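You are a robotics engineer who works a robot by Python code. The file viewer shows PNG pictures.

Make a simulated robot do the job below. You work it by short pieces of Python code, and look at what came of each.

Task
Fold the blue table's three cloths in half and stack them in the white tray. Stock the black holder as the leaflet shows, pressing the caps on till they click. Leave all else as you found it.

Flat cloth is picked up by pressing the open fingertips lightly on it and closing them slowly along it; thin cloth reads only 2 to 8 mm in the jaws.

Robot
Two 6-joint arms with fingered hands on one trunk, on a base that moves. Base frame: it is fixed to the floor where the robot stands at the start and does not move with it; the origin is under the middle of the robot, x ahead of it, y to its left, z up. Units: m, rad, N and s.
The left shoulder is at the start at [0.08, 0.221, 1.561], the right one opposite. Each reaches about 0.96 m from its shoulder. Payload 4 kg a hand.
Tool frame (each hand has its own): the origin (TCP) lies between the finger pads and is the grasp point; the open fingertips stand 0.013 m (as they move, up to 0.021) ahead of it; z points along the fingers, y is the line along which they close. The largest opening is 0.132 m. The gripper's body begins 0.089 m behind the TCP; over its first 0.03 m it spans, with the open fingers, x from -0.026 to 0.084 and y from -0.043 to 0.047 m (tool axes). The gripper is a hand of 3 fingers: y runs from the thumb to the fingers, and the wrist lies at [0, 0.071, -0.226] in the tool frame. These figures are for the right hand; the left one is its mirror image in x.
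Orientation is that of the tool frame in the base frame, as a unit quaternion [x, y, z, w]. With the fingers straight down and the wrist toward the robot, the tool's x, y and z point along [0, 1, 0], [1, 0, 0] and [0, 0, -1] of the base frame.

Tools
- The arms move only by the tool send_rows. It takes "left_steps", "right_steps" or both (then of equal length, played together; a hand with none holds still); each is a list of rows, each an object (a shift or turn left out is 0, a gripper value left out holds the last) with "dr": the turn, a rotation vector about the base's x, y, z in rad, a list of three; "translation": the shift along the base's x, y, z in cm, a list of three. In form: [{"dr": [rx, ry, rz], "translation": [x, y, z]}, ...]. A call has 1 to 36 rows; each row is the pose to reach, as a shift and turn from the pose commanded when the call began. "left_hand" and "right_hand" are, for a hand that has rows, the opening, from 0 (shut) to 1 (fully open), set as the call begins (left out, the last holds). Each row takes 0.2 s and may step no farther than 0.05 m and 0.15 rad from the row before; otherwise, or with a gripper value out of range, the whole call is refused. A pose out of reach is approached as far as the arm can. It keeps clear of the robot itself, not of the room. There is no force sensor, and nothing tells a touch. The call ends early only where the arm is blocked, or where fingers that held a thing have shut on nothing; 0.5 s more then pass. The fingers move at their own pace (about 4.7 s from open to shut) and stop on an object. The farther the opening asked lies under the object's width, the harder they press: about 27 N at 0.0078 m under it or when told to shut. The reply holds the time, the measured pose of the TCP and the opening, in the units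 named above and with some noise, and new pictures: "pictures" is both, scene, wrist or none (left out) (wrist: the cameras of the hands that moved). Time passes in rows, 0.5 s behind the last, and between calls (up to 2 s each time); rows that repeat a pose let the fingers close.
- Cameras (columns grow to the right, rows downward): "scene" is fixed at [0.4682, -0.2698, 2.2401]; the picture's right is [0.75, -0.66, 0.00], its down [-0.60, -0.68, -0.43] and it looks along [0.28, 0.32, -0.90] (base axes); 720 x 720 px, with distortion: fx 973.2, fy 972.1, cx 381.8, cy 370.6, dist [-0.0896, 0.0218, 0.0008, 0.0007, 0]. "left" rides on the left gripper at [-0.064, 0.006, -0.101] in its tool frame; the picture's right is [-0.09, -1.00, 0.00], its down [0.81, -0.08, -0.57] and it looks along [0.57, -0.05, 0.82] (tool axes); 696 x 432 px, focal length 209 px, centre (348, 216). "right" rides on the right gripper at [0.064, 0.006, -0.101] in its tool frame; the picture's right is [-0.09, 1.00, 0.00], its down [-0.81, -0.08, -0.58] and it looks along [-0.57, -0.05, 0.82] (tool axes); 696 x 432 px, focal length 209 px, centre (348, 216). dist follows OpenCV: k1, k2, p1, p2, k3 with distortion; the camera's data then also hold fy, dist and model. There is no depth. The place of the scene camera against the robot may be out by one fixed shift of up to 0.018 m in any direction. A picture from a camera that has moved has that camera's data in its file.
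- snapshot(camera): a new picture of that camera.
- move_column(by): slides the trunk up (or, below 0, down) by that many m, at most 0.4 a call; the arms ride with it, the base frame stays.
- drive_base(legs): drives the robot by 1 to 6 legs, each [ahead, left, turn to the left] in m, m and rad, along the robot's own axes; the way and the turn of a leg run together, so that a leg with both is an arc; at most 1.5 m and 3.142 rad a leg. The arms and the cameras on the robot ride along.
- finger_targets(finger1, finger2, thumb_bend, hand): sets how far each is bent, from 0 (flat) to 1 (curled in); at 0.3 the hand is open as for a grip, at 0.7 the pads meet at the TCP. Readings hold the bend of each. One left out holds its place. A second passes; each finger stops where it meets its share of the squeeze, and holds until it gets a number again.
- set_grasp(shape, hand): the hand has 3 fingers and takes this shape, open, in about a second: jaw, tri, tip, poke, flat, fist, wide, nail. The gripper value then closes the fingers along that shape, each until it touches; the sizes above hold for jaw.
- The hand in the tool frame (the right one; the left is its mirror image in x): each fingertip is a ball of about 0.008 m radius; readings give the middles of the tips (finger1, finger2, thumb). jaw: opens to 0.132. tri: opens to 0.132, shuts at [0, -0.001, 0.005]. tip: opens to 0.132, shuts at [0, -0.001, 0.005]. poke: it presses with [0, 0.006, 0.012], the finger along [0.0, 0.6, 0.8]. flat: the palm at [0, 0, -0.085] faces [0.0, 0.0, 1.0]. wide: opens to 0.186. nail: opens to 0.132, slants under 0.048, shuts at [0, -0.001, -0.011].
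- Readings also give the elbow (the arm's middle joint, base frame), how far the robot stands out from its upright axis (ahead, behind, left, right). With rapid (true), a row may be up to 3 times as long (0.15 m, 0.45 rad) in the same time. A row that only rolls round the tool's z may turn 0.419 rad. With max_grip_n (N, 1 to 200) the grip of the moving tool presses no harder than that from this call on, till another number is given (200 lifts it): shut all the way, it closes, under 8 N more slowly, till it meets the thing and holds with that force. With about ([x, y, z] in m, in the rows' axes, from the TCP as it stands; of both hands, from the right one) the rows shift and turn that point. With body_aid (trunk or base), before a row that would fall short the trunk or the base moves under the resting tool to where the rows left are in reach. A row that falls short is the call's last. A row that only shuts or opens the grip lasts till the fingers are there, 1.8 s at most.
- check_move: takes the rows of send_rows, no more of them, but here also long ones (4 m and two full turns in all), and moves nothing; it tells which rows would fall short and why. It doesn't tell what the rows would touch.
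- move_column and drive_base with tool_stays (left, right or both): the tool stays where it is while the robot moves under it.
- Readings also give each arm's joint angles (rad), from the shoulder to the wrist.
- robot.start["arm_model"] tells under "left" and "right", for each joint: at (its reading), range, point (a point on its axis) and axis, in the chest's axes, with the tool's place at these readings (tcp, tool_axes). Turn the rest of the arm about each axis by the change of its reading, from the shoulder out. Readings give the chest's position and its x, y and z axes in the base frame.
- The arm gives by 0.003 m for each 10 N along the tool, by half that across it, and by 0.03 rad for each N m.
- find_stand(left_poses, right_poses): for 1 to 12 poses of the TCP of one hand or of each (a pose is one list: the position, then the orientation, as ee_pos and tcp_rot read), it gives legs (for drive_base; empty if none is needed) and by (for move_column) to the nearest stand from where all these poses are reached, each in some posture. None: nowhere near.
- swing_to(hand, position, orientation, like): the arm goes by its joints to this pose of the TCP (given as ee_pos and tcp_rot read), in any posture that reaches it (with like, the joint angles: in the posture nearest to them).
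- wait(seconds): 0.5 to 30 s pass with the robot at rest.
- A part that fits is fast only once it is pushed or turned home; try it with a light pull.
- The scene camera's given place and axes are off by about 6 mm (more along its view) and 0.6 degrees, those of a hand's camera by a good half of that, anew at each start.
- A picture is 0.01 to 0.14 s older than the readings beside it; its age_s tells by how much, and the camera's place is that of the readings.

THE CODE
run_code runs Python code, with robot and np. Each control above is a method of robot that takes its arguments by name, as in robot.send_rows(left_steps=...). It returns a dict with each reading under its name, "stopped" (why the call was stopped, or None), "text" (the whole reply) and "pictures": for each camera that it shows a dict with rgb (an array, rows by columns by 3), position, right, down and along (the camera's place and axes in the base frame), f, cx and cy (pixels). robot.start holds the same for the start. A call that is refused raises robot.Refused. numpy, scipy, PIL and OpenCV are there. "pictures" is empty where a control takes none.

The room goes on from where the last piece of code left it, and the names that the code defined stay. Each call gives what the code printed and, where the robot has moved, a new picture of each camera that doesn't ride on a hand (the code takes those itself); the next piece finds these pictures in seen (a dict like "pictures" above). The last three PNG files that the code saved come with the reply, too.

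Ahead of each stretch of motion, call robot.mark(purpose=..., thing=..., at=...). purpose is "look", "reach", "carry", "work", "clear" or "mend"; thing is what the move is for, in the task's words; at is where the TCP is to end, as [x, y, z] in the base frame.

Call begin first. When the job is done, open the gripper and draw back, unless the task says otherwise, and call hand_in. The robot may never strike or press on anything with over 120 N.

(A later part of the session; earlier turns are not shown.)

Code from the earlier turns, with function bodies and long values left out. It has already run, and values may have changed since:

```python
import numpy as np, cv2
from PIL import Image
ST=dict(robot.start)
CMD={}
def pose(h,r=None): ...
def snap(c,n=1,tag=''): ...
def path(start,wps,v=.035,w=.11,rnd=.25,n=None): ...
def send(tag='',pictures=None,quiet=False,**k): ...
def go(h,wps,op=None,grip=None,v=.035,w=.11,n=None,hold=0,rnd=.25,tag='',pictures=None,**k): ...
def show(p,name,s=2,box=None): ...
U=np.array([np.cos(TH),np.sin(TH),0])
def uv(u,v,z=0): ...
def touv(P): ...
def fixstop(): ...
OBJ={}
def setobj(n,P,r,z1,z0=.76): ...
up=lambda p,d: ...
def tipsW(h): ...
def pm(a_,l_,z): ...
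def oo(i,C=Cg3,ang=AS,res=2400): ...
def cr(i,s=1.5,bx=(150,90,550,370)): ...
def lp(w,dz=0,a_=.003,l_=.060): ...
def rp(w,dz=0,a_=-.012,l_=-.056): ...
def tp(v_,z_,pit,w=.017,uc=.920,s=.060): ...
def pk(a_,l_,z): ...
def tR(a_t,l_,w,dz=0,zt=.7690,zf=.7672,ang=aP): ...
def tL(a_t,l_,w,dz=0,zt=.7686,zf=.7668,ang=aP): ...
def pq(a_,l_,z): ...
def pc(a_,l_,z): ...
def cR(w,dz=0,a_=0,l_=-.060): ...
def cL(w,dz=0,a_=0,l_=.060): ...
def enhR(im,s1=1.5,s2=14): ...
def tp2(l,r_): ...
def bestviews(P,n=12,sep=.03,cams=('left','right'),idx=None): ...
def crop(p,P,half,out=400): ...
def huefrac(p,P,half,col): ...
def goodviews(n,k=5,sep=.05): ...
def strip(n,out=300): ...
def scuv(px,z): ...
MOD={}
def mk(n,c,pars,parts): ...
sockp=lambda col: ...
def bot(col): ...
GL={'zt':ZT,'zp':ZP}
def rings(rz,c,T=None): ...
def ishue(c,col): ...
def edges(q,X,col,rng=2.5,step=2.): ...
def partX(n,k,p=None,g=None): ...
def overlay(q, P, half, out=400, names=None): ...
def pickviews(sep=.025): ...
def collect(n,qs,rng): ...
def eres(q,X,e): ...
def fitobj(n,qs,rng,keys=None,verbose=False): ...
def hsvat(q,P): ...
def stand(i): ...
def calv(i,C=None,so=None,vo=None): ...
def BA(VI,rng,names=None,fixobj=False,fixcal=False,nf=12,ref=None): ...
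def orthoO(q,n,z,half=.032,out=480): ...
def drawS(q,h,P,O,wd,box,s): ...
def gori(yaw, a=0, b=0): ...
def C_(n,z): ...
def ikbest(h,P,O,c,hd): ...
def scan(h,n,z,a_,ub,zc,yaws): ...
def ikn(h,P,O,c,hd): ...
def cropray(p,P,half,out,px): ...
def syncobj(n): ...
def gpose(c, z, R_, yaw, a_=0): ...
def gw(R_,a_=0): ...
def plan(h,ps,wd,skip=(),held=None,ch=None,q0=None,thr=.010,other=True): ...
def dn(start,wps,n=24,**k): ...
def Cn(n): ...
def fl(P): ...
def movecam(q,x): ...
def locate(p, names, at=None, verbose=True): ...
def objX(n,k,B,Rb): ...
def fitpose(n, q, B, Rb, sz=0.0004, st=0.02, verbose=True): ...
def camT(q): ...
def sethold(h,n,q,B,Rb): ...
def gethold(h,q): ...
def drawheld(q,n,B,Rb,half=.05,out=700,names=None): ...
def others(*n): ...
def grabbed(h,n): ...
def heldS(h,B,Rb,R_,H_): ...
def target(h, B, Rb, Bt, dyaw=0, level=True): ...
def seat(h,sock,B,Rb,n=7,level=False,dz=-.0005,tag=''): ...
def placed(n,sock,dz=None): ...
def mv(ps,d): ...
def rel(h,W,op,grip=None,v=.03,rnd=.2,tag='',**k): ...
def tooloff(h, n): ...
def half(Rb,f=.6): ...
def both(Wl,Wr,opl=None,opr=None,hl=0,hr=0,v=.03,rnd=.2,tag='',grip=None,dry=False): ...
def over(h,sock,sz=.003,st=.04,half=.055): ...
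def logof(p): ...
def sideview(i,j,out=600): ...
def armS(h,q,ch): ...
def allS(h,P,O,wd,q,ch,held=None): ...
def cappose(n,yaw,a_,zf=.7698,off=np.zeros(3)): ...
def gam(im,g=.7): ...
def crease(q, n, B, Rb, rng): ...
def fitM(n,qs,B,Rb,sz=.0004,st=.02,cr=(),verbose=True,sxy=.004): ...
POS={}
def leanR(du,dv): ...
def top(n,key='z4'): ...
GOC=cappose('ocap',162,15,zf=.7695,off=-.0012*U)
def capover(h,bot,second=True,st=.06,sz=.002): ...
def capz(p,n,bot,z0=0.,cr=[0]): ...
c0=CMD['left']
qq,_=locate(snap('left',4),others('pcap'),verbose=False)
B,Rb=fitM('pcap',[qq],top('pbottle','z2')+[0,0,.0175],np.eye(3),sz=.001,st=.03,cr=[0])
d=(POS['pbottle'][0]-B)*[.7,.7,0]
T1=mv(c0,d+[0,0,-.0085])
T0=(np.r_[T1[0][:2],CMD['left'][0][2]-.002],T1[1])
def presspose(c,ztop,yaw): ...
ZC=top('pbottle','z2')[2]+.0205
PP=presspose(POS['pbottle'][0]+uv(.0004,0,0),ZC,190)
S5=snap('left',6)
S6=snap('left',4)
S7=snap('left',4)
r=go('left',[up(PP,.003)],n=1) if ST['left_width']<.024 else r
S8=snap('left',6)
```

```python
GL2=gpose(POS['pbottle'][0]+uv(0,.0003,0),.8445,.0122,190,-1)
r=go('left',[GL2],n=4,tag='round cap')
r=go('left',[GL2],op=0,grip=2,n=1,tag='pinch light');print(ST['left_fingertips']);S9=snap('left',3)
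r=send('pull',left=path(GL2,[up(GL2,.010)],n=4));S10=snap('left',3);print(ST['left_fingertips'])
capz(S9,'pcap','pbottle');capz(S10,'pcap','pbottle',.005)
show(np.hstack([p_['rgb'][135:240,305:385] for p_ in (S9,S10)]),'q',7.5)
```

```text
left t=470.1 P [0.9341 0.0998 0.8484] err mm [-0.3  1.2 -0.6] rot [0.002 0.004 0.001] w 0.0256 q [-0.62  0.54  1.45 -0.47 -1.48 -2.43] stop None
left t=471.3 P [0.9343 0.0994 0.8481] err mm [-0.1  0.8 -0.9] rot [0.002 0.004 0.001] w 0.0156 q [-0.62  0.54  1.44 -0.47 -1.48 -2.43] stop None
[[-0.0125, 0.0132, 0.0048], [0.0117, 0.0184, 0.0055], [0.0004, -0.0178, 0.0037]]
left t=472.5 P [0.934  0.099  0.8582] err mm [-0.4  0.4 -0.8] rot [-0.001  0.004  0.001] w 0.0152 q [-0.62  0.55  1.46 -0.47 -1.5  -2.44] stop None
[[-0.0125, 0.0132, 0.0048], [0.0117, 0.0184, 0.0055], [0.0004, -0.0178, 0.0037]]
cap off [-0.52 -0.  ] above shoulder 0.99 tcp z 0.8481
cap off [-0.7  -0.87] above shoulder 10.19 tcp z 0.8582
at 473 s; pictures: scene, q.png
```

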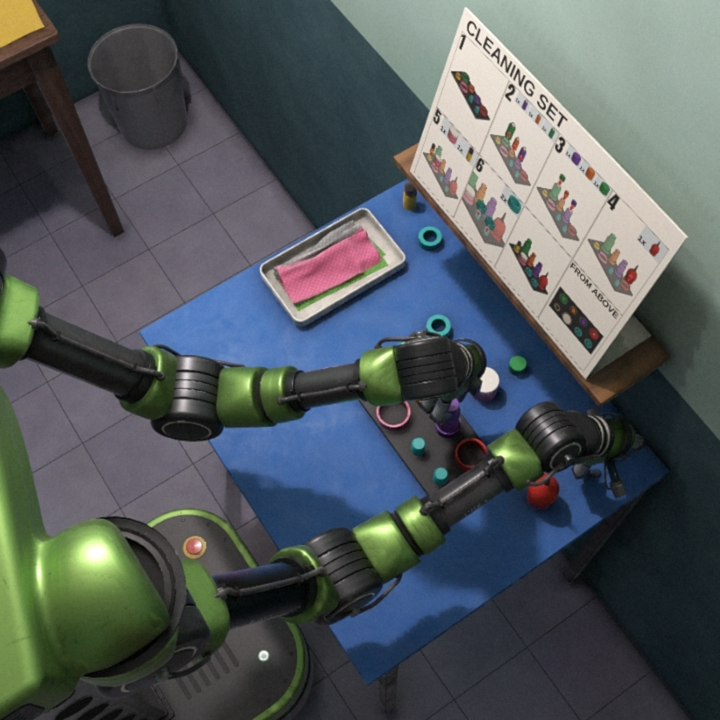

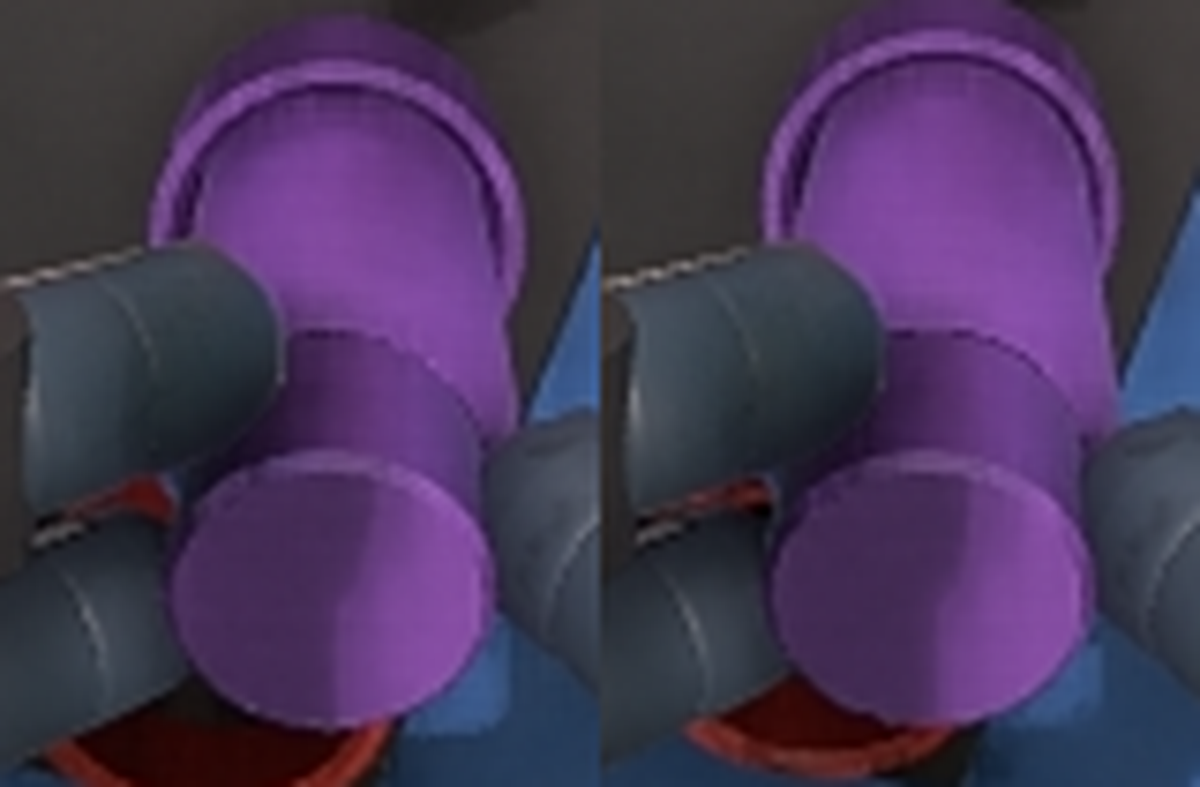

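```python
r=send('set down',left=path(CMD['left'],[up(GL2,-.0003)],n=4))
setobj('pbottle_n',Cn('psock'),.0125,.854)
WAITL=(uv(.975,.475,.868),gori(196,9))
Wl=[up(GL2,.028),(uv(.925,.27,.892),gori(191,3)),(uv(.95,.38,.89),gori(194,7)),WAITL]
Wr=[mv(GOC,uv(-.004,-.006,.014)),up(GOC,.003)]
plan('left',dn(CMD['left'],Wl,40),.028,thr=.02,other=False);plan('right',dn(CMD['right'],Wr,30),.029,thr=.02,other=False)
both(Wl,Wr,hl=1,hr=3,v=.028,dry=True)
```

```text
left t=473.8 P [0.9344 0.0993 0.8484] err mm [-0.   0.7 -0.3] rot [0.002 0.004 0.001] w 0.0152 q [-0.62  0.54  1.44 -0.47 -1.48 -2.43] stop None
left ik err 0.0000 margin 0.25 j6max -1.30 [-0.16  0.37  1.72 -0.34 -1.3  -2.75] {'pbottle': (0.0067, 0, 24), 'pbottle_n': (-0.0007, 3, 0), 'gbottle_n': (0.0182, 23, 0)}
right ik err 0.0000 margin 0.21 j6max -0.81 [-0.05  0.55  1.13 -0.43 -0.81 -2.61] {'blower': (0.0192, 4, 7), 'ocap': (0.0032, 22, 12), 'shelf': (0.0088, 7, 40), 'leaflet': (0.0182, 19, 41), 'brR': (0.0144, 30, 38), 'table': (0.0012, 30, 0)}
rows 14 gap between arms (np.float64(0.057), 0)
at 474 s; pictures: scene
```

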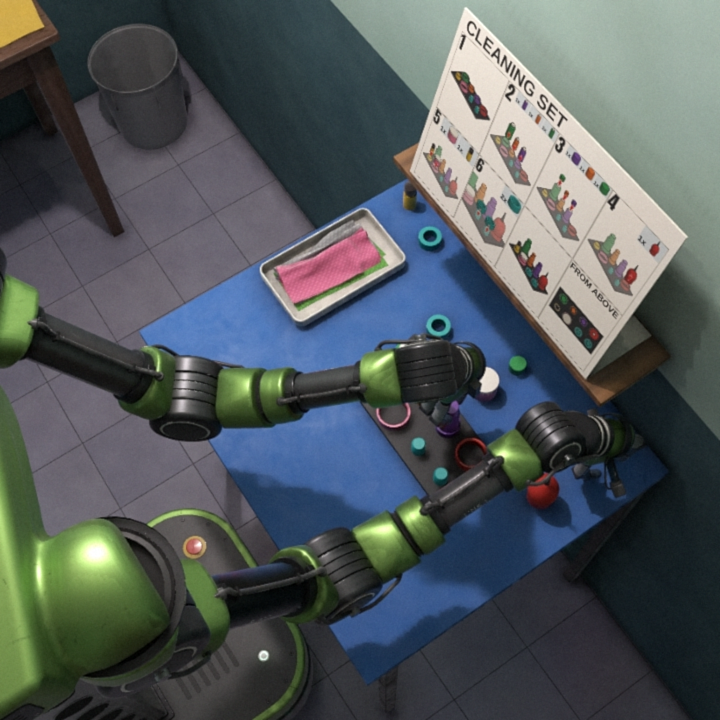

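```python
Wl=[up(GL2,.040),(uv(.925,.27,.896),gori(191,3)),(uv(.95,.38,.892),gori(194,7)),WAITL]
plan('left',dn(CMD['left'],Wl,40,rnd=.15),.033,thr=.02,other=False)
robot.mark(purpose='reach',thing='orange cap',at=fl(GOC[0]))
r=both(Wl,Wr,opl=.033/.132,grip=200,hl=1,hr=4,v=.028,rnd=.15,tag='to ocap');fixstop()
x,q,B=tooloff('right','ocap');show(gam(q['rgb'],.75),'q',5,(250,130,450,290))
print([(touv(t).round(4).tolist(),round(t[2],4)) for t in tipsW('right')])
a=snap('left',4);show(a,'s',2.2)
```

```text
left ik err 0.0000 margin 0.25 j6max -1.30 [-0.16  0.37  1.72 -0.34 -1.3  -2.75] {'pbottle': (0.0082, 0, 24), 'pbottle_n': (0.0045, 2, 0)}
rows 15 gap between arms (np.float64(0.057), 0)
left t=478.2 P [1.0254 0.3527 0.8671] err mm [-0.5  0.9 -0.9] rot [ 0.     0.002 -0.   ] w 0.0308 q [-0.16  0.36  1.74 -0.34 -1.31 -2.76] stop None
right t=478.2 P [ 1.091  -0.0585  0.78  ] err mm [ 0.1  1.  -0.7] rot [-0.006 -0.001 -0.004] w 0.0292 q [-0.06  0.54  1.16 -0.44 -0.82 -2.61] stop None
cam corr at tcp (u,v,z) mm [1.03 0.07 0.27] rot mrad [ 0.9  0.4 -3.6] n 37 med 0.2
ocap base [1.09   0.0748] 0.761 shift mm [-0.48 -0.26  0.12] lean (u,v) deg [0. 0.] n 46 med 0.36
axis in tool mm [1.3 1.8 4.5]
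[([1.0676, 0.0704], np.float64(0.7695)), ([1.075, 0.094], np.float64(0.7698)), ([1.112, 0.0686], np.float64(0.7834))]
at 478 s; pictures: scene, q.png, s.png
```

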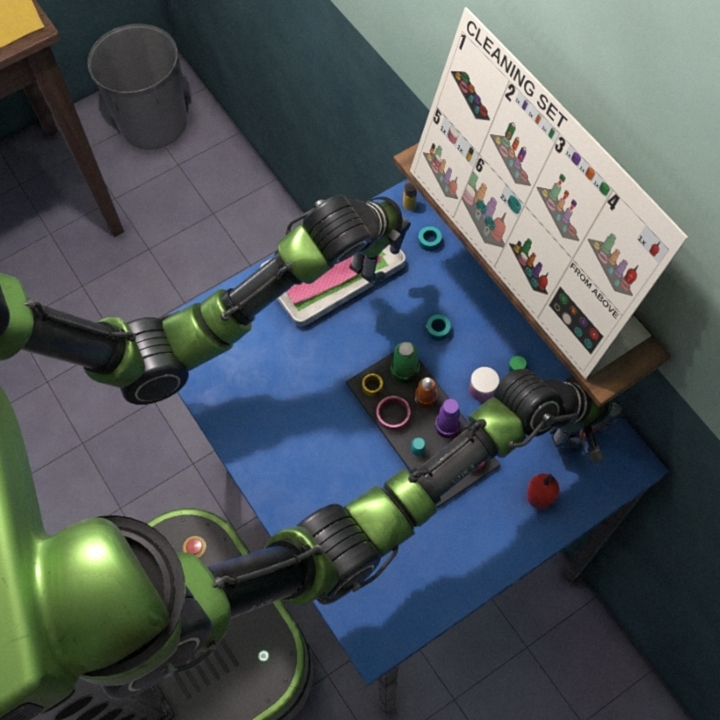

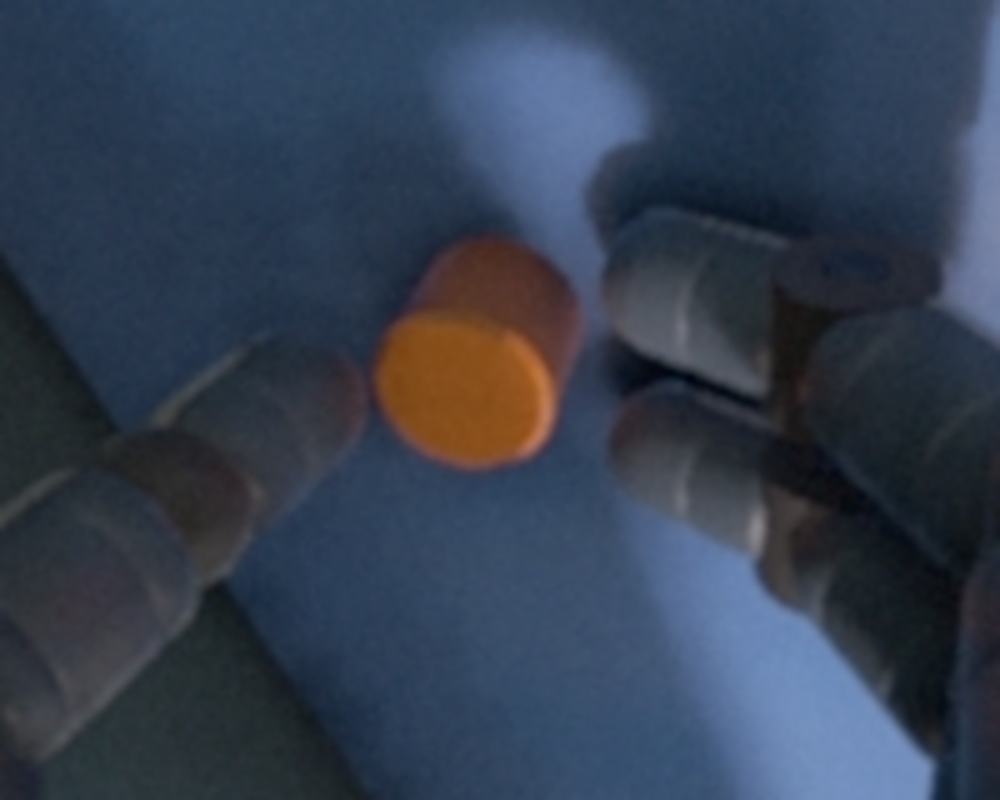

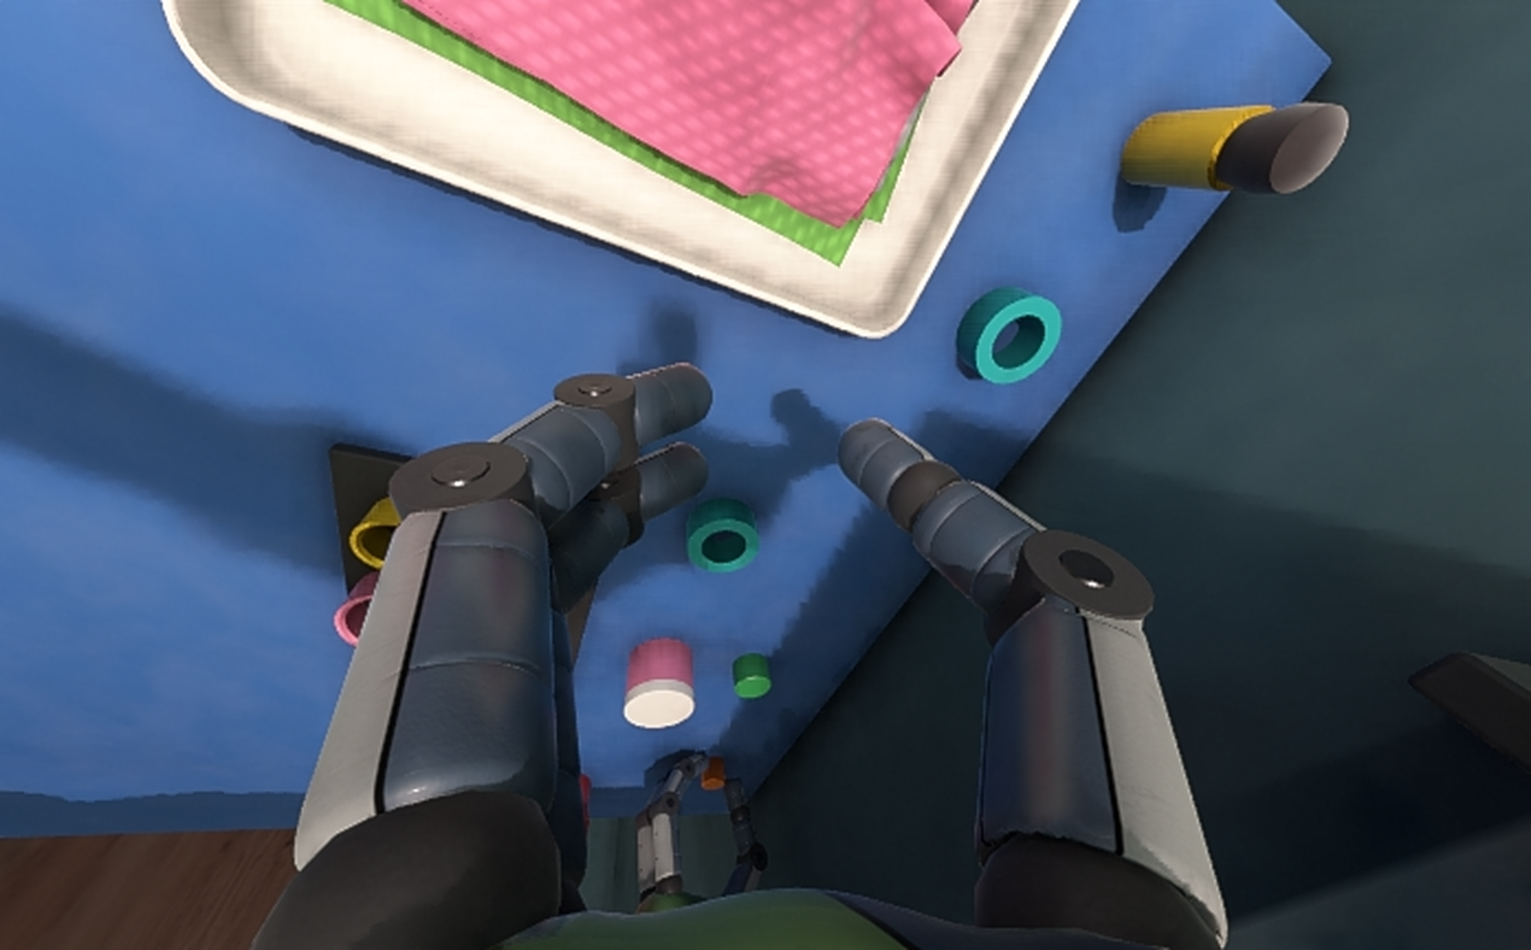

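```python
c0=mv(CMD['right'],CMD['right'][1][:,0]*.0012)
r=send('close ocap',right=[up(c0,-.001),up(c0,-.002),up(c0,-.0023),up(c0,-.0023),up(c0,-.0023)],right_hand=0,max_grip_n=8)
print(ST['right_fingertips'])
p=snap('right',6);q,sh=locate(p,others('ocap'));B,Rb=fitM('ocap',[q],C_('ocap',GL['zt']),np.eye(3),sz=.001,st=.08,cr=[0])
Image.fromarray(gam(drawheld(q,'ocap',B,Rb,.035,800))).save('g.png')
sethold('right','ocap',q,B,Rb);MOD['ocap']['gone']=True;OBJ.pop('ocap',None)
HS=heldS('right',B,Rb,.0105,.02)
TG=target('right',B,Rb,top('obottle')+[0,0,.003],6)
W=[mv(CMD['right'],uv(-.006,.002,.008)),mv(CMD['right'],uv(-.05,.035,.035)),(uv(.99,.185,.868),gori(165,13)),mv(TG,uv(.02,-.008,.034)),TG]
plan('right',dn(CMD['right'],W,50,rnd=.15),.013,held=HS,thr=.02)
```

```text
right t=479.8 P [ 1.0899 -0.0593  0.7785] err mm [-0.5  1.2  0.1] rot [-0.003 -0.002 -0.003] w 0.0136 q [-0.05  0.53  1.16 -0.44 -0.81 -2.61] stop None
[[0.0116, 0.0155, 0.0063], [-0.0115, 0.0136, 0.0052], [0.0002, -0.0162, 0.0036]]
cam corr at tcp (u,v,z) mm [0.91 0.28 0.39] rot mrad [ 1.1 -0.8 -2.6] n 22 med 0.21
ocap base [1.0866 0.0751] 0.7618 shift mm [-3.91  0.07  0.93] lean (u,v) deg [-1.5  2.1] n [32] [] med 0.37
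right ik err 0.0000 margin 0.36 j6max -0.80 [-0.47  0.27  1.81 -0.54 -1.32 -2.51] {'pbottle_n': (0.0186, 36, 1), 'obottle': (0.015, 50, 46), 'obottle_n': (-0.0017, 50, 46), 'shelf': (0.0154, 2, 41), 'brR': (0.0159, 0, 38), 'table': (-0.0044, 0, 46)}
at 480 s; pictures: scene, g.png
```

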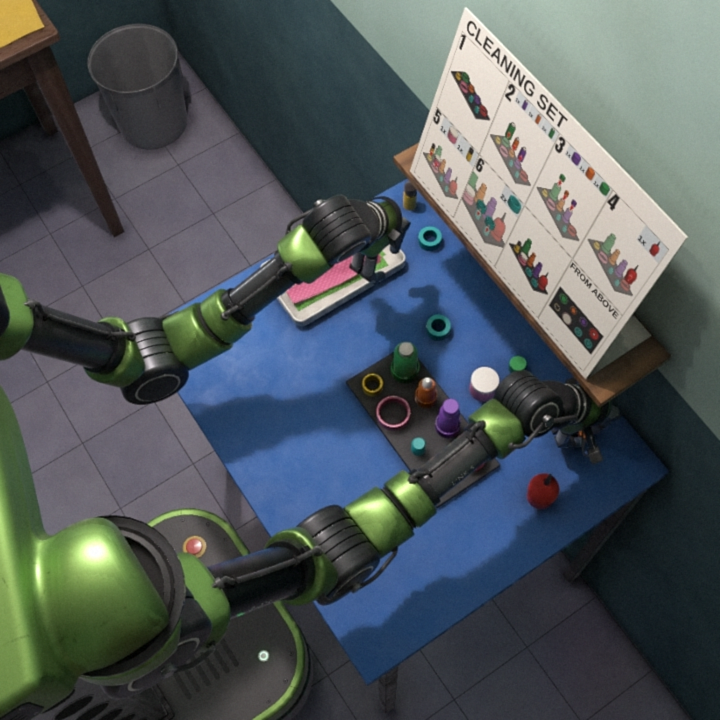

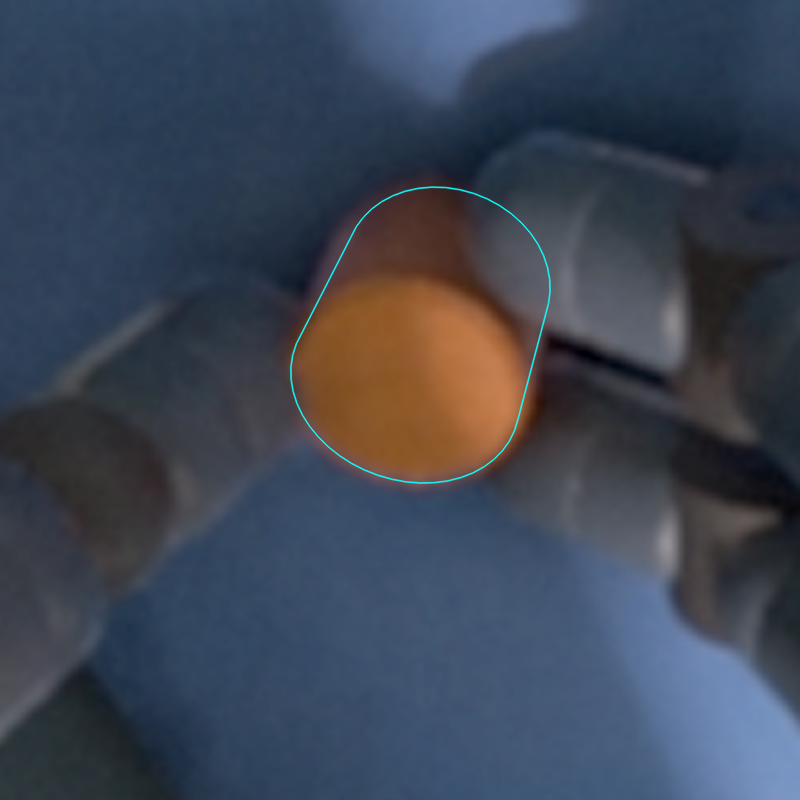

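```python
_ish=ishue
def ishue(c,col):
    if col!='o2': return _ish(c,col)
    c=np.array(c,float).reshape(-1,3);return (c[:,0]>c[:,2]*1.18+3)&(c[:,0]>c[:,1]*1.15)
MOD['ocap']['parts'][0]=('o2',MOD['ocap']['parts'][0][1])
B,Rb=fitM('ocap',[q],uv(1.0885,.075,.7622),leanR(-8,1),sz=.001,st=.08,cr=[0])
im1=gam(drawheld(q,'ocap',B,Rb,.035,700));sethold('right','ocap',q,B,Rb)
TG=target('right',B,Rb,top('obottle')+[0,0,.004]-.0007*U,6)
W=[mv(CMD['right'],uv(-.006,.002,.008)),mv(CMD['right'],uv(-.05,.035,.035)),(uv(.99,.185,.868),gori(165,11)),mv(TG,uv(.02,-.008,.034)),TG]
plan('right',dn(CMD['right'],W,50,rnd=.15),.013,held=HS,thr=.02)
Image.fromarray(im1).save('g.png')
```

```text
ocap base [1.0873 0.0741] 0.7637 shift mm [-1.22 -0.9   1.55] lean (u,v) deg [-9.4 -0.2] n [39] [12] med 0.41
right ik err 0.0000 margin 0.35 j6max -0.80 [-0.47  0.36  1.72 -0.51 -1.44 -2.58] {'pbottle_n': (0.0198, 36, 1), 'obottle': (0.0141, 50, 46), 'obottle_n': (-0.0026, 50, 46), 'gbottle': (0.0199, 50, 12), 'shelf': (0.0154, 2, 41), 'brR': (0.0159, 0, 38), 'table': (-0.0044, 0, 46), 'other': (0.0012, 47, 50)}
at 480 s; pictures: g.png
```

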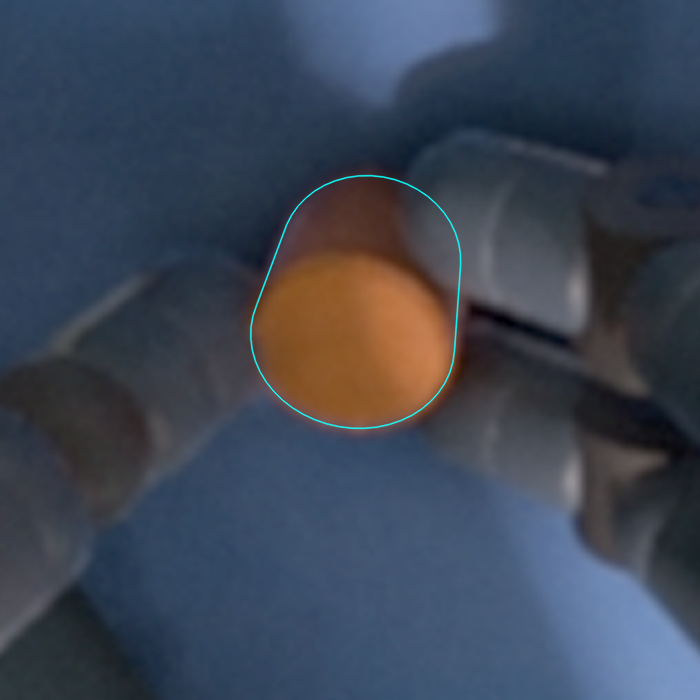

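```python
TG=target('right',B,Rb,top('obottle')+[0,0,.005]-.0007*U,4)
W=[mv(CMD['right'],uv(-.006,.002,.008)),mv(CMD['right'],uv(-.05,.035,.035)),(uv(.99,.185,.868),gori(164,11)),mv(TG,uv(.02,-.008,.034)),TG]
plan('right',dn(CMD['right'],W,50,rnd=.15),.013,held=HS,thr=.02)
robot.mark(purpose='carry',thing='orange cap',at=fl(TG[0]-[0,0,.019]))
r=go('right',W,v=.024,rnd=.15,tag='carry ocap');print(ST['right_fingertips'])
qs,B,Rb=capover('right','obottle',second=False,sz=.0015)
```

```text
right ik err 0.0000 margin 0.37 j6max -0.80 [-0.48  0.36  1.71 -0.53 -1.45 -2.55] {'obottle': (0.0151, 50, 46), 'obottle_n': (-0.0016, 50, 46), 'shelf': (0.0154, 2, 41), 'brR': (0.0159, 0, 38), 'table': (-0.0044, 0, 46), 'other': (-0.0019, 47, 50)}
right t=483.8 P [0.9435 0.1595 0.8554] err mm [-0.4  1.5 -1.1] rot [-0.001 -0.004 -0.004] w 0.014 q [-0.48  0.35  1.73 -0.54 -1.46 -2.54] stop None
[[0.0117, 0.0143, 0.0048], [-0.0122, 0.013, 0.005], [0.0002, -0.0162, 0.0036]]
cam corr at tcp (u,v,z) mm [ 1.59  0.13 -0.04] rot mrad [ 0.9 -3.8 -0.5] n 353 med 0.26
predicted off mm [0.04 0.25] z 0.8405 lean [-0.2 -0.3]
ocap base [0.9128 0.2728] 0.8421 shift mm [-0.66 -0.14  1.57] lean (u,v) deg [-1.1 -1.2] n [34] [6] med 0.38
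off mm [-0.62  0.11] above shoulder mm 19.3
at 484 s; pictures: scene, g.png
```

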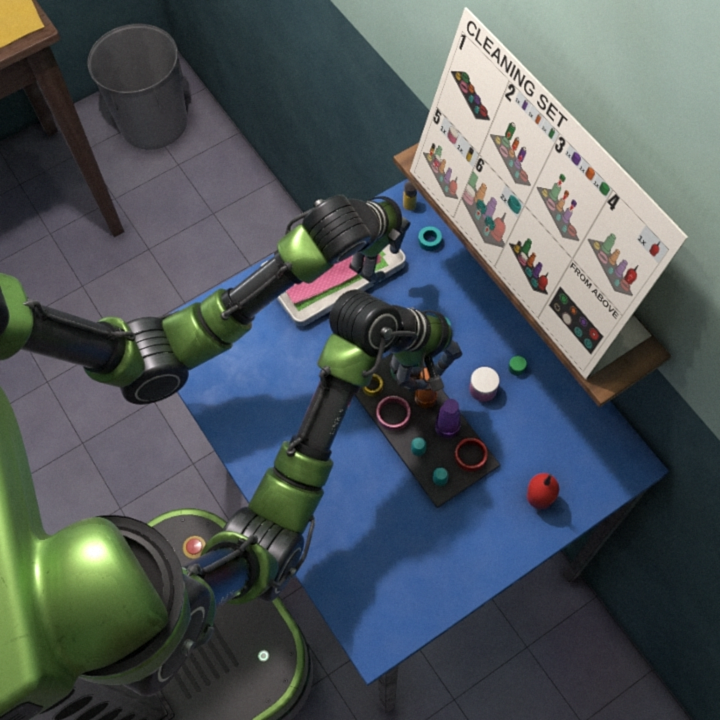

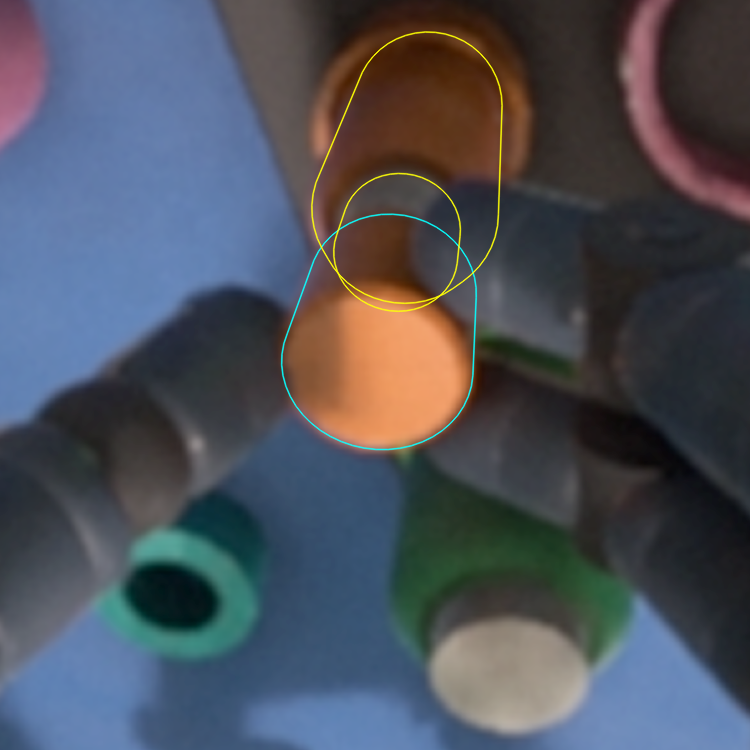

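```python
c0=CMD['right'];T1=mv(c0,uv(.0003,-.0006,-.0178));T0=(np.r_[T1[0][:2],c0[0][2]-.002],T1[1])
robot.mark(purpose='work',thing='orange cap',at=fl(T1[0]))
r=send('cap down',right=[T0]+path(T0,[T1],n=6));O1=snap('right',8);capz(O1,'ocap','obottle')
show(gam(O1['rgb'][135:240,310:400],.7),'q',7.5)
```

```text
right t=485.6 P [0.9436 0.1589 0.8404] err mm [-0.6  1.5  1.7] rot [-0.001 -0.004 -0.004] w 0.0144 q [-0.48  0.34  1.7  -0.55 -1.42 -2.52] stop None
cap off [1.15 1.62] above shoulder 2.13 tcp z 0.8404
at 486 s; pictures: scene, q.png
```

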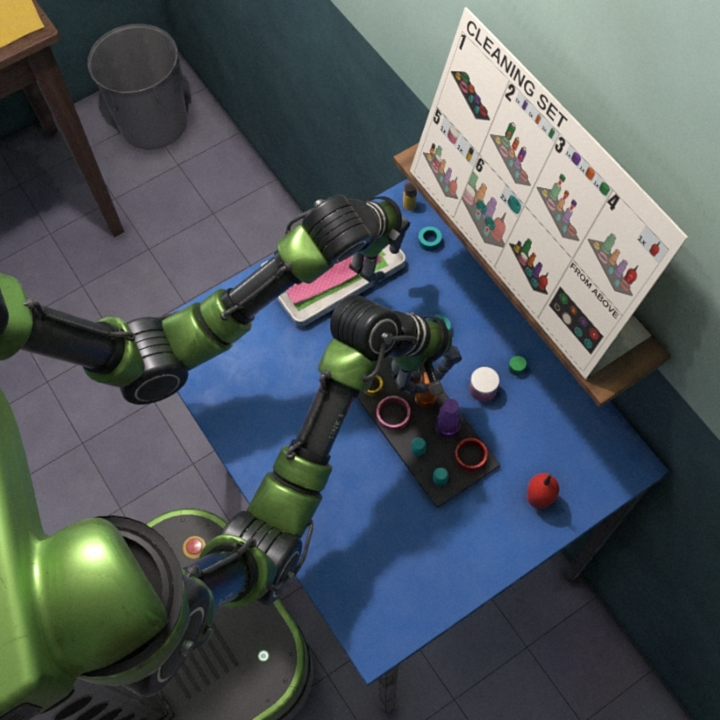

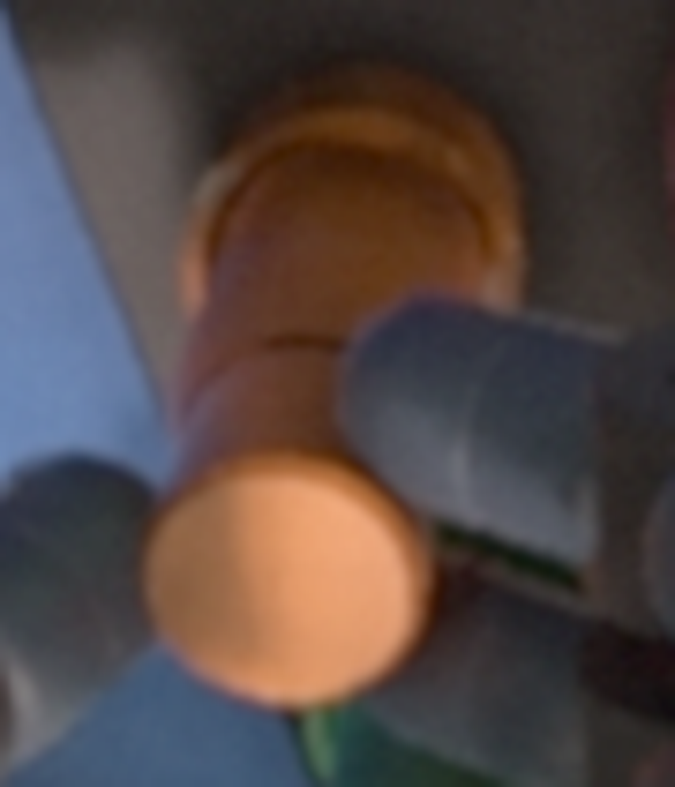

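```python
ZC=top('obottle','z2')[2]+.0215
PP=presspose(POS['obottle'][0]+uv(-.0012,-.001,0),ZC,166)
W=[(np.r_[CMD['right'][0][:2],PP[0][2]-.004],gori(166,2)),up(PP,.006)]
plan('right',dn(CMD['right'],W,10)+[PP],.024,thr=.025)
r=rel('right',W,.024/.132,grip=200,rnd=.1,tag='off cap');fixstop()
O2=snap('right',10);q,Bc,_=capz(O2,'ocap','obottle')
def tipcentre(h,p):
    q,sh=locate(p,others(),verbose=False);P,O=pose(h);return P+sh+O@np.array([0,.003,.012]),sh
tc,sh=tipcentre('right',O2);print('tips over cap by',((touv(tc)-touv(Bc))*1e3).round(2),'tcp z',pose('right')[0][2]+sh[2])
show(gam(O2['rgb'][125:240,300:400],.7),'q',7.5)
```

```text
right ik err 0.0000 margin 0.42 j6max -1.41 [-0.41  0.42  1.66 -0.38 -1.54 -2.58] {'obottle': (0.0047, 0, 12), 'obottle_n': (0.0027, 2, 0), 'gbottle': (0.0185, 3, 12), 'other': (0.0031, 0, 46)}
right t=487.6 P [0.9417 0.1579 0.8617] err mm [-0.4  1.5 -1. ] rot [-0.001 -0.008  0.005] w 0.024 q [-0.42  0.41  1.69 -0.38 -1.56 -2.58] stop None
cap off [-0.09 -1.55] above shoulder 5.11 tcp z 0.8617
tips over cap by [0.07 1.93] tcp z 0.8614115912995194
at 488 s; pictures: scene, q.png
```

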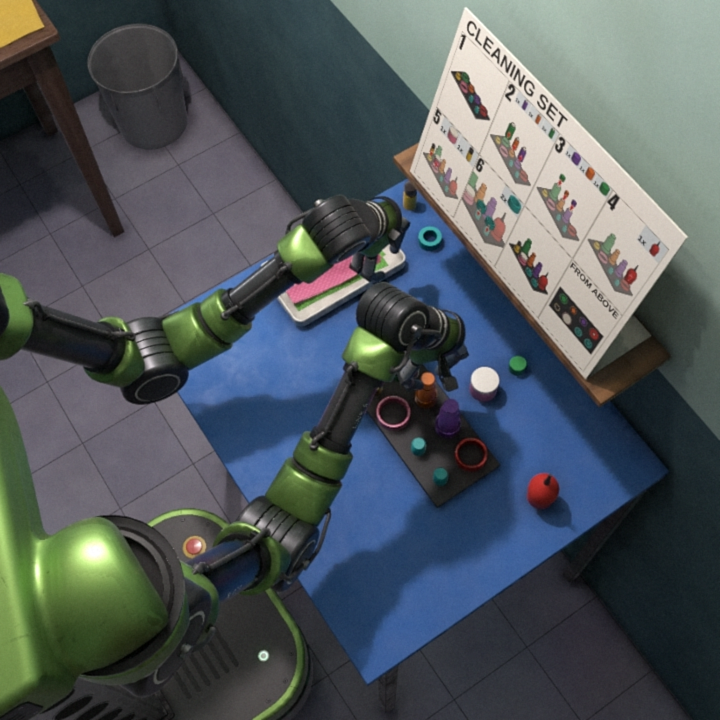

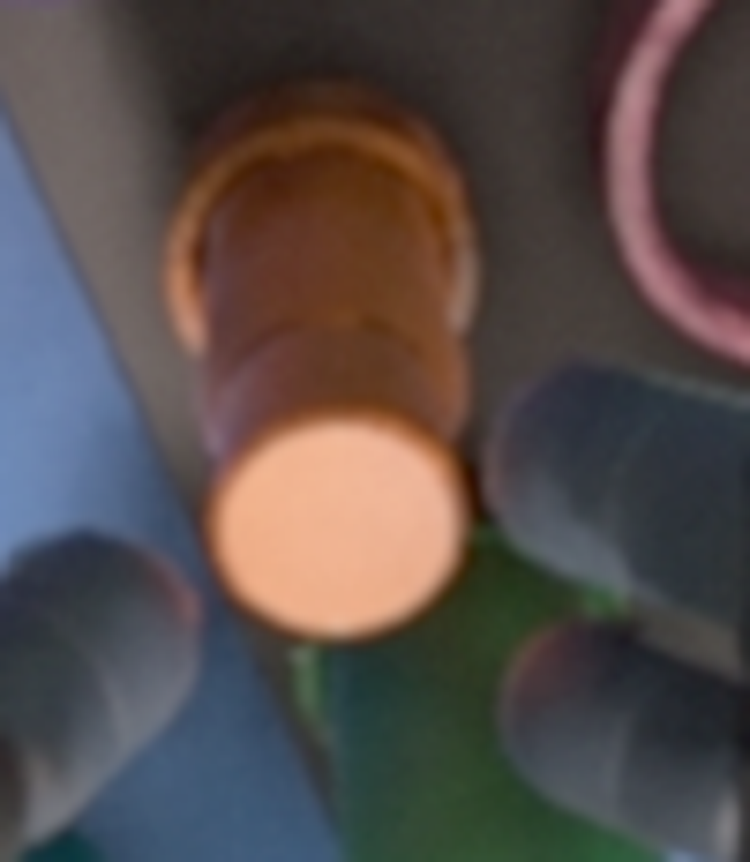

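```python
c0=CMD['right']
r=send('shut',right=[c0],right_hand=0);print(ST['right_fingertips'])
r=send('top press',right=path(c0,[up(PP,-.020)],n=8)+[up(PP,-.020)]);print(ST['right_fingertips'],ST['right_bend']);O3=snap('right',8)
show(gam(np.hstack([p_['rgb'][125:240,300:400] for p_ in (O2,O3)]),.7),'q',7.5)
```

```text
right t=489.3 P [0.9414 0.1581 0.8619] err mm [-0.7  1.7 -0.8] rot [-0.001 -0.008  0.005] w 0.0 q [-0.42  0.41  1.7  -0.38 -1.56 -2.58] stop None
[[0.0114, 0.0018, 0.0042], [-0.0123, 0.0031, 0.0042], [-0.0006, -0.0015, 0.0008]]
right t=491.2 P [0.941  0.1584 0.8543] err mm [-1.1  2.  17.6] rot [-0.001 -0.01   0.003] w 0.0 q [-0.42  0.41  1.66 -0.38 -1.53 -2.57] stop None
[[0.0122, 0.0009, 0.0026], [-0.0116, 0.0008, 0.0017], [-0.0002, 0.0013, -0.0005]] [0.74, 0.73, 0.75]
at 491 s; pictures: scene, q.png
```

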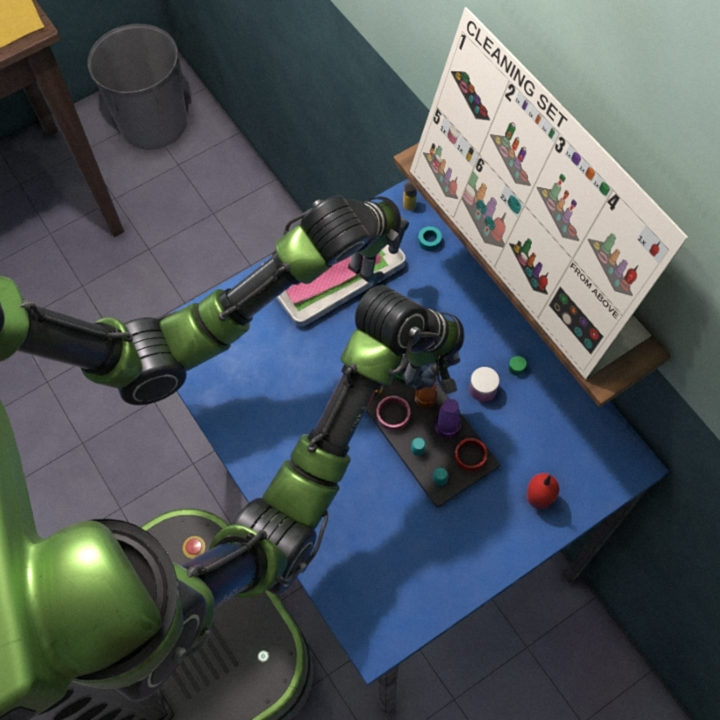

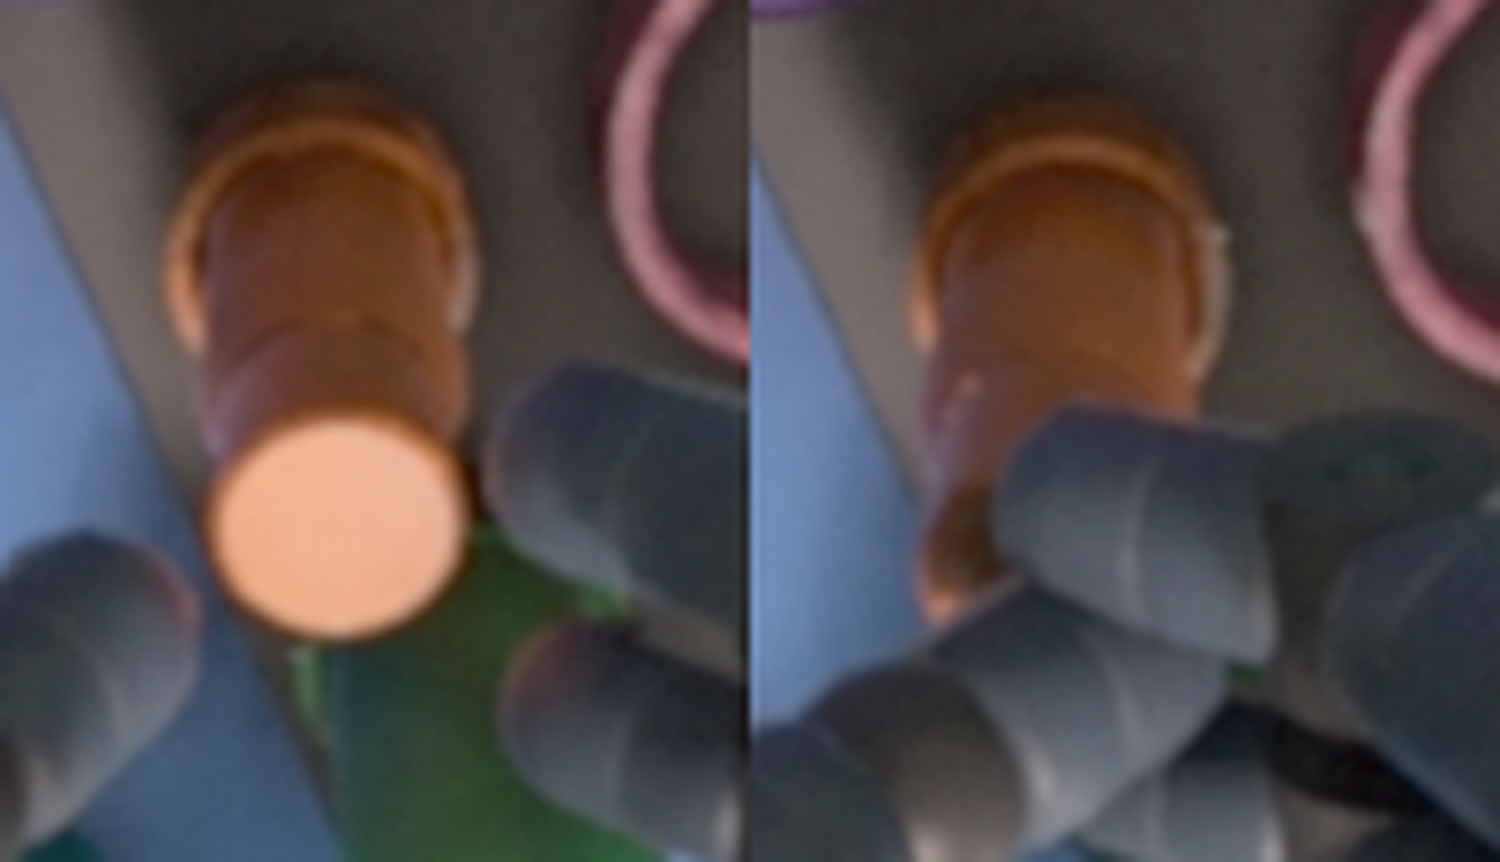

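```python
r=send('lift off',right=path(CMD['right'],[up(PP,.003)],n=4))
GO2=gpose(POS['obottle'][0]+uv(-.001,-.0013,0),top('obottle','z2')[2]+.0125,.0103,166,-1)
r=rel('right',[GO2],.023/.132,tag='round cap',v=.012);fixstop();print(ST['right_fingertips']);O4=snap('right',8)
r=send('pull',right=[GO2]+path(GO2,[up(GO2,.010)],n=4),right_hand=0,max_grip_n=2);O5=snap('right',8);print(ST['right_fingertips'])
capz(O4,'ocap','obottle');capz(O5,'ocap','obottle',.009)
show(gam(np.hstack([p_['rgb'][135:240,310:395] for p_ in (O4,O5)]),.7),'q',7.5)
```

```text
right t=492.8 P [0.9417 0.158  0.8592] err mm [-0.4  1.6 -0.5] rot [-0.001  0.002  0.003] w 0.0 q [-0.42  0.42  1.68 -0.38 -1.56 -2.58] stop None
right t=494.8 P [0.9406 0.158  0.8394] err mm [-0.1  1.3 -0.4] rot [0.001 0.001 0.002] w 0.0244 q [-0.43  0.37  1.68 -0.41 -1.49 -2.55] stop None
[[0.0124, 0.0201, 0.0051], [-0.0124, 0.0205, 0.0054], [-0.0001, -0.0213, 0.0039]]
right t=496.9 P [0.94   0.1583 0.8493] err mm [-0.7  1.6 -0.5] rot [0.001 0.001 0.002] w 0.0124 q [-0.43  0.38  1.7  -0.41 -1.52 -2.56] stop None
[[0.0123, 0.0145, 0.0062], [-0.0123, 0.0128, 0.0061], [-0.0008, -0.018, 0.0041]]
cap off [-0.85 -2.01] above shoulder 3.8 tcp z 0.8394
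cap off [-2.36 -1.04] above shoulder 13.02 tcp z 0.8493
at 497 s; pictures: scene, q.png
```

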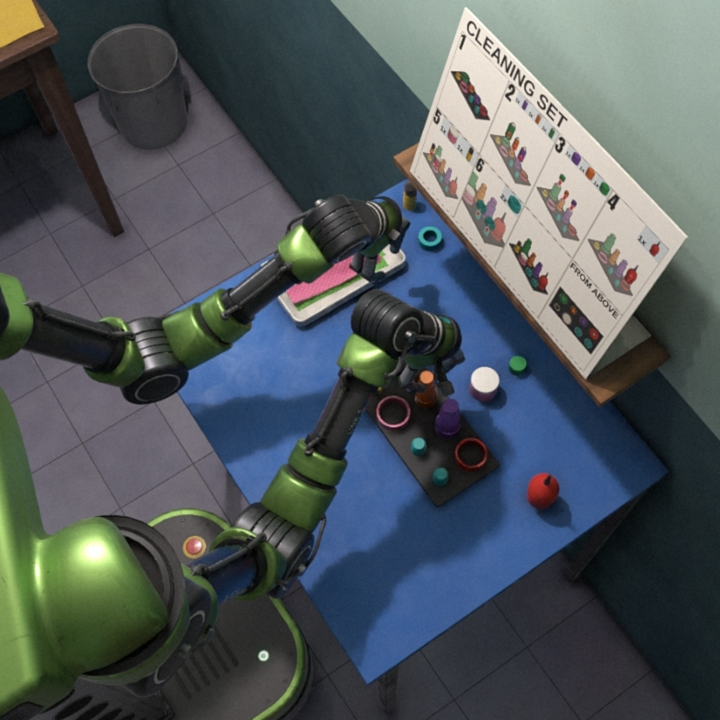

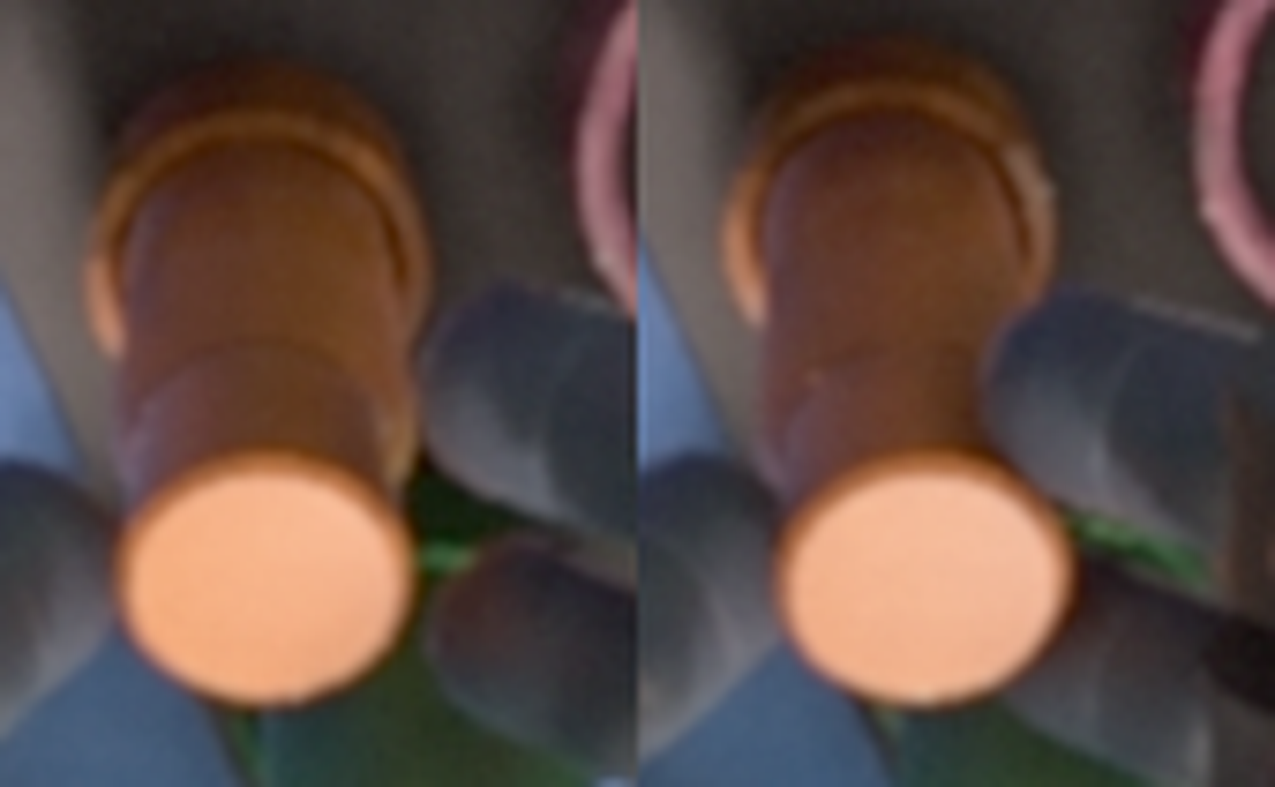

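```python
r=send('set down',right=path(CMD['right'],[up(GO2,-.0003)],n=4))
setobj('obottle_n',Cn('osock'),.011,.845)
for yaw,a_ in((180,8),(180,10),(186,10)):
    G=cappose('gcap',yaw,a_,zf=.7705);print(yaw,a_,end=' ');plan('left',[mv(G,uv(-.004,.0,.016)),up(G,.002)],.034,thr=.025,other=False,q0=[-.5,.59,0,1.,-.5,-.75,-2.5])
GB=gpose(Cn('blower')-.0012*U,.801,.0237,160,6)
Wr=[up(GO2,.042),(uv(.915,.22,.893),gori(165,2)),(uv(.945,.11,.885),gori(162,5)),mv(GB,uv(-.001,.006,.04)),GB]
qr=plan('right',dn(CMD['right'],Wr[:2],20,rnd=.15),.028,thr=.02,other=False)
qr=plan('right',dn(CMD['right'],Wr,40,rnd=.15),.062,thr=.02,other=False)
```

```text
right t=498.1 P [0.9402 0.1587 0.8392] err mm [-0.5  2.  -0.3] rot [-0.    -0.     0.002] w 0.0124 q [-0.43  0.37  1.68 -0.41 -1.49 -2.55] stop None
180 8 left ik err 0.0000 margin 0.52 j6max -0.76 [-0.47  0.86  0.63 -0.5  -0.76 -2.44] {'jar': (-0.0073, 1, 17), 'gcap': (0.0038, 1, 24), 'shelf': (0.0028, 0, 41), 'leaflet': (0.0111, 0, 41), 'table': (0.0022, 1, 0)}
180 10 left ik err 0.0000 margin 0.53 j6max -0.76 [-0.48  0.82  0.69 -0.53 -0.76 -2.43] {'jar': (-0.0087, 1, 17), 'gcap': (0.0037, 1, 24), 'shelf': (0.0074, 0, 40), 'leaflet': (0.0169, 0, 40), 'table': (0.002, 1, 0)}
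186 10 left ik err 0.0000 margin 0.59 j6max -0.80 [-0.49  0.85  0.62 -0.63 -0.8  -2.26] {'jar': (-0.009, 1, 17), 'gcap': (0.0037, 1, 24), 'shelf': (0.0073, 0, 40), 'leaflet': (0.0167, 0, 40), 'table': (0.002, 1, 0)}
right ik err 0.0000 margin 0.34 j6max -1.48 [-0.34  0.37  1.83 -0.39 -1.57 -2.66] {'obottle': (0.0082, 0, 24), 'obottle_n': (0.0032, 1, 24)}
right ik err 0.0000 margin 0.18 j6max -1.18 [ 0.03  0.3   1.65 -0.25 -1.18 -2.82] {'blower': (0.0039, 36, 24), 'blower_n': (0.0154, 32, 24)}
at 498 s; pictures: scene
```

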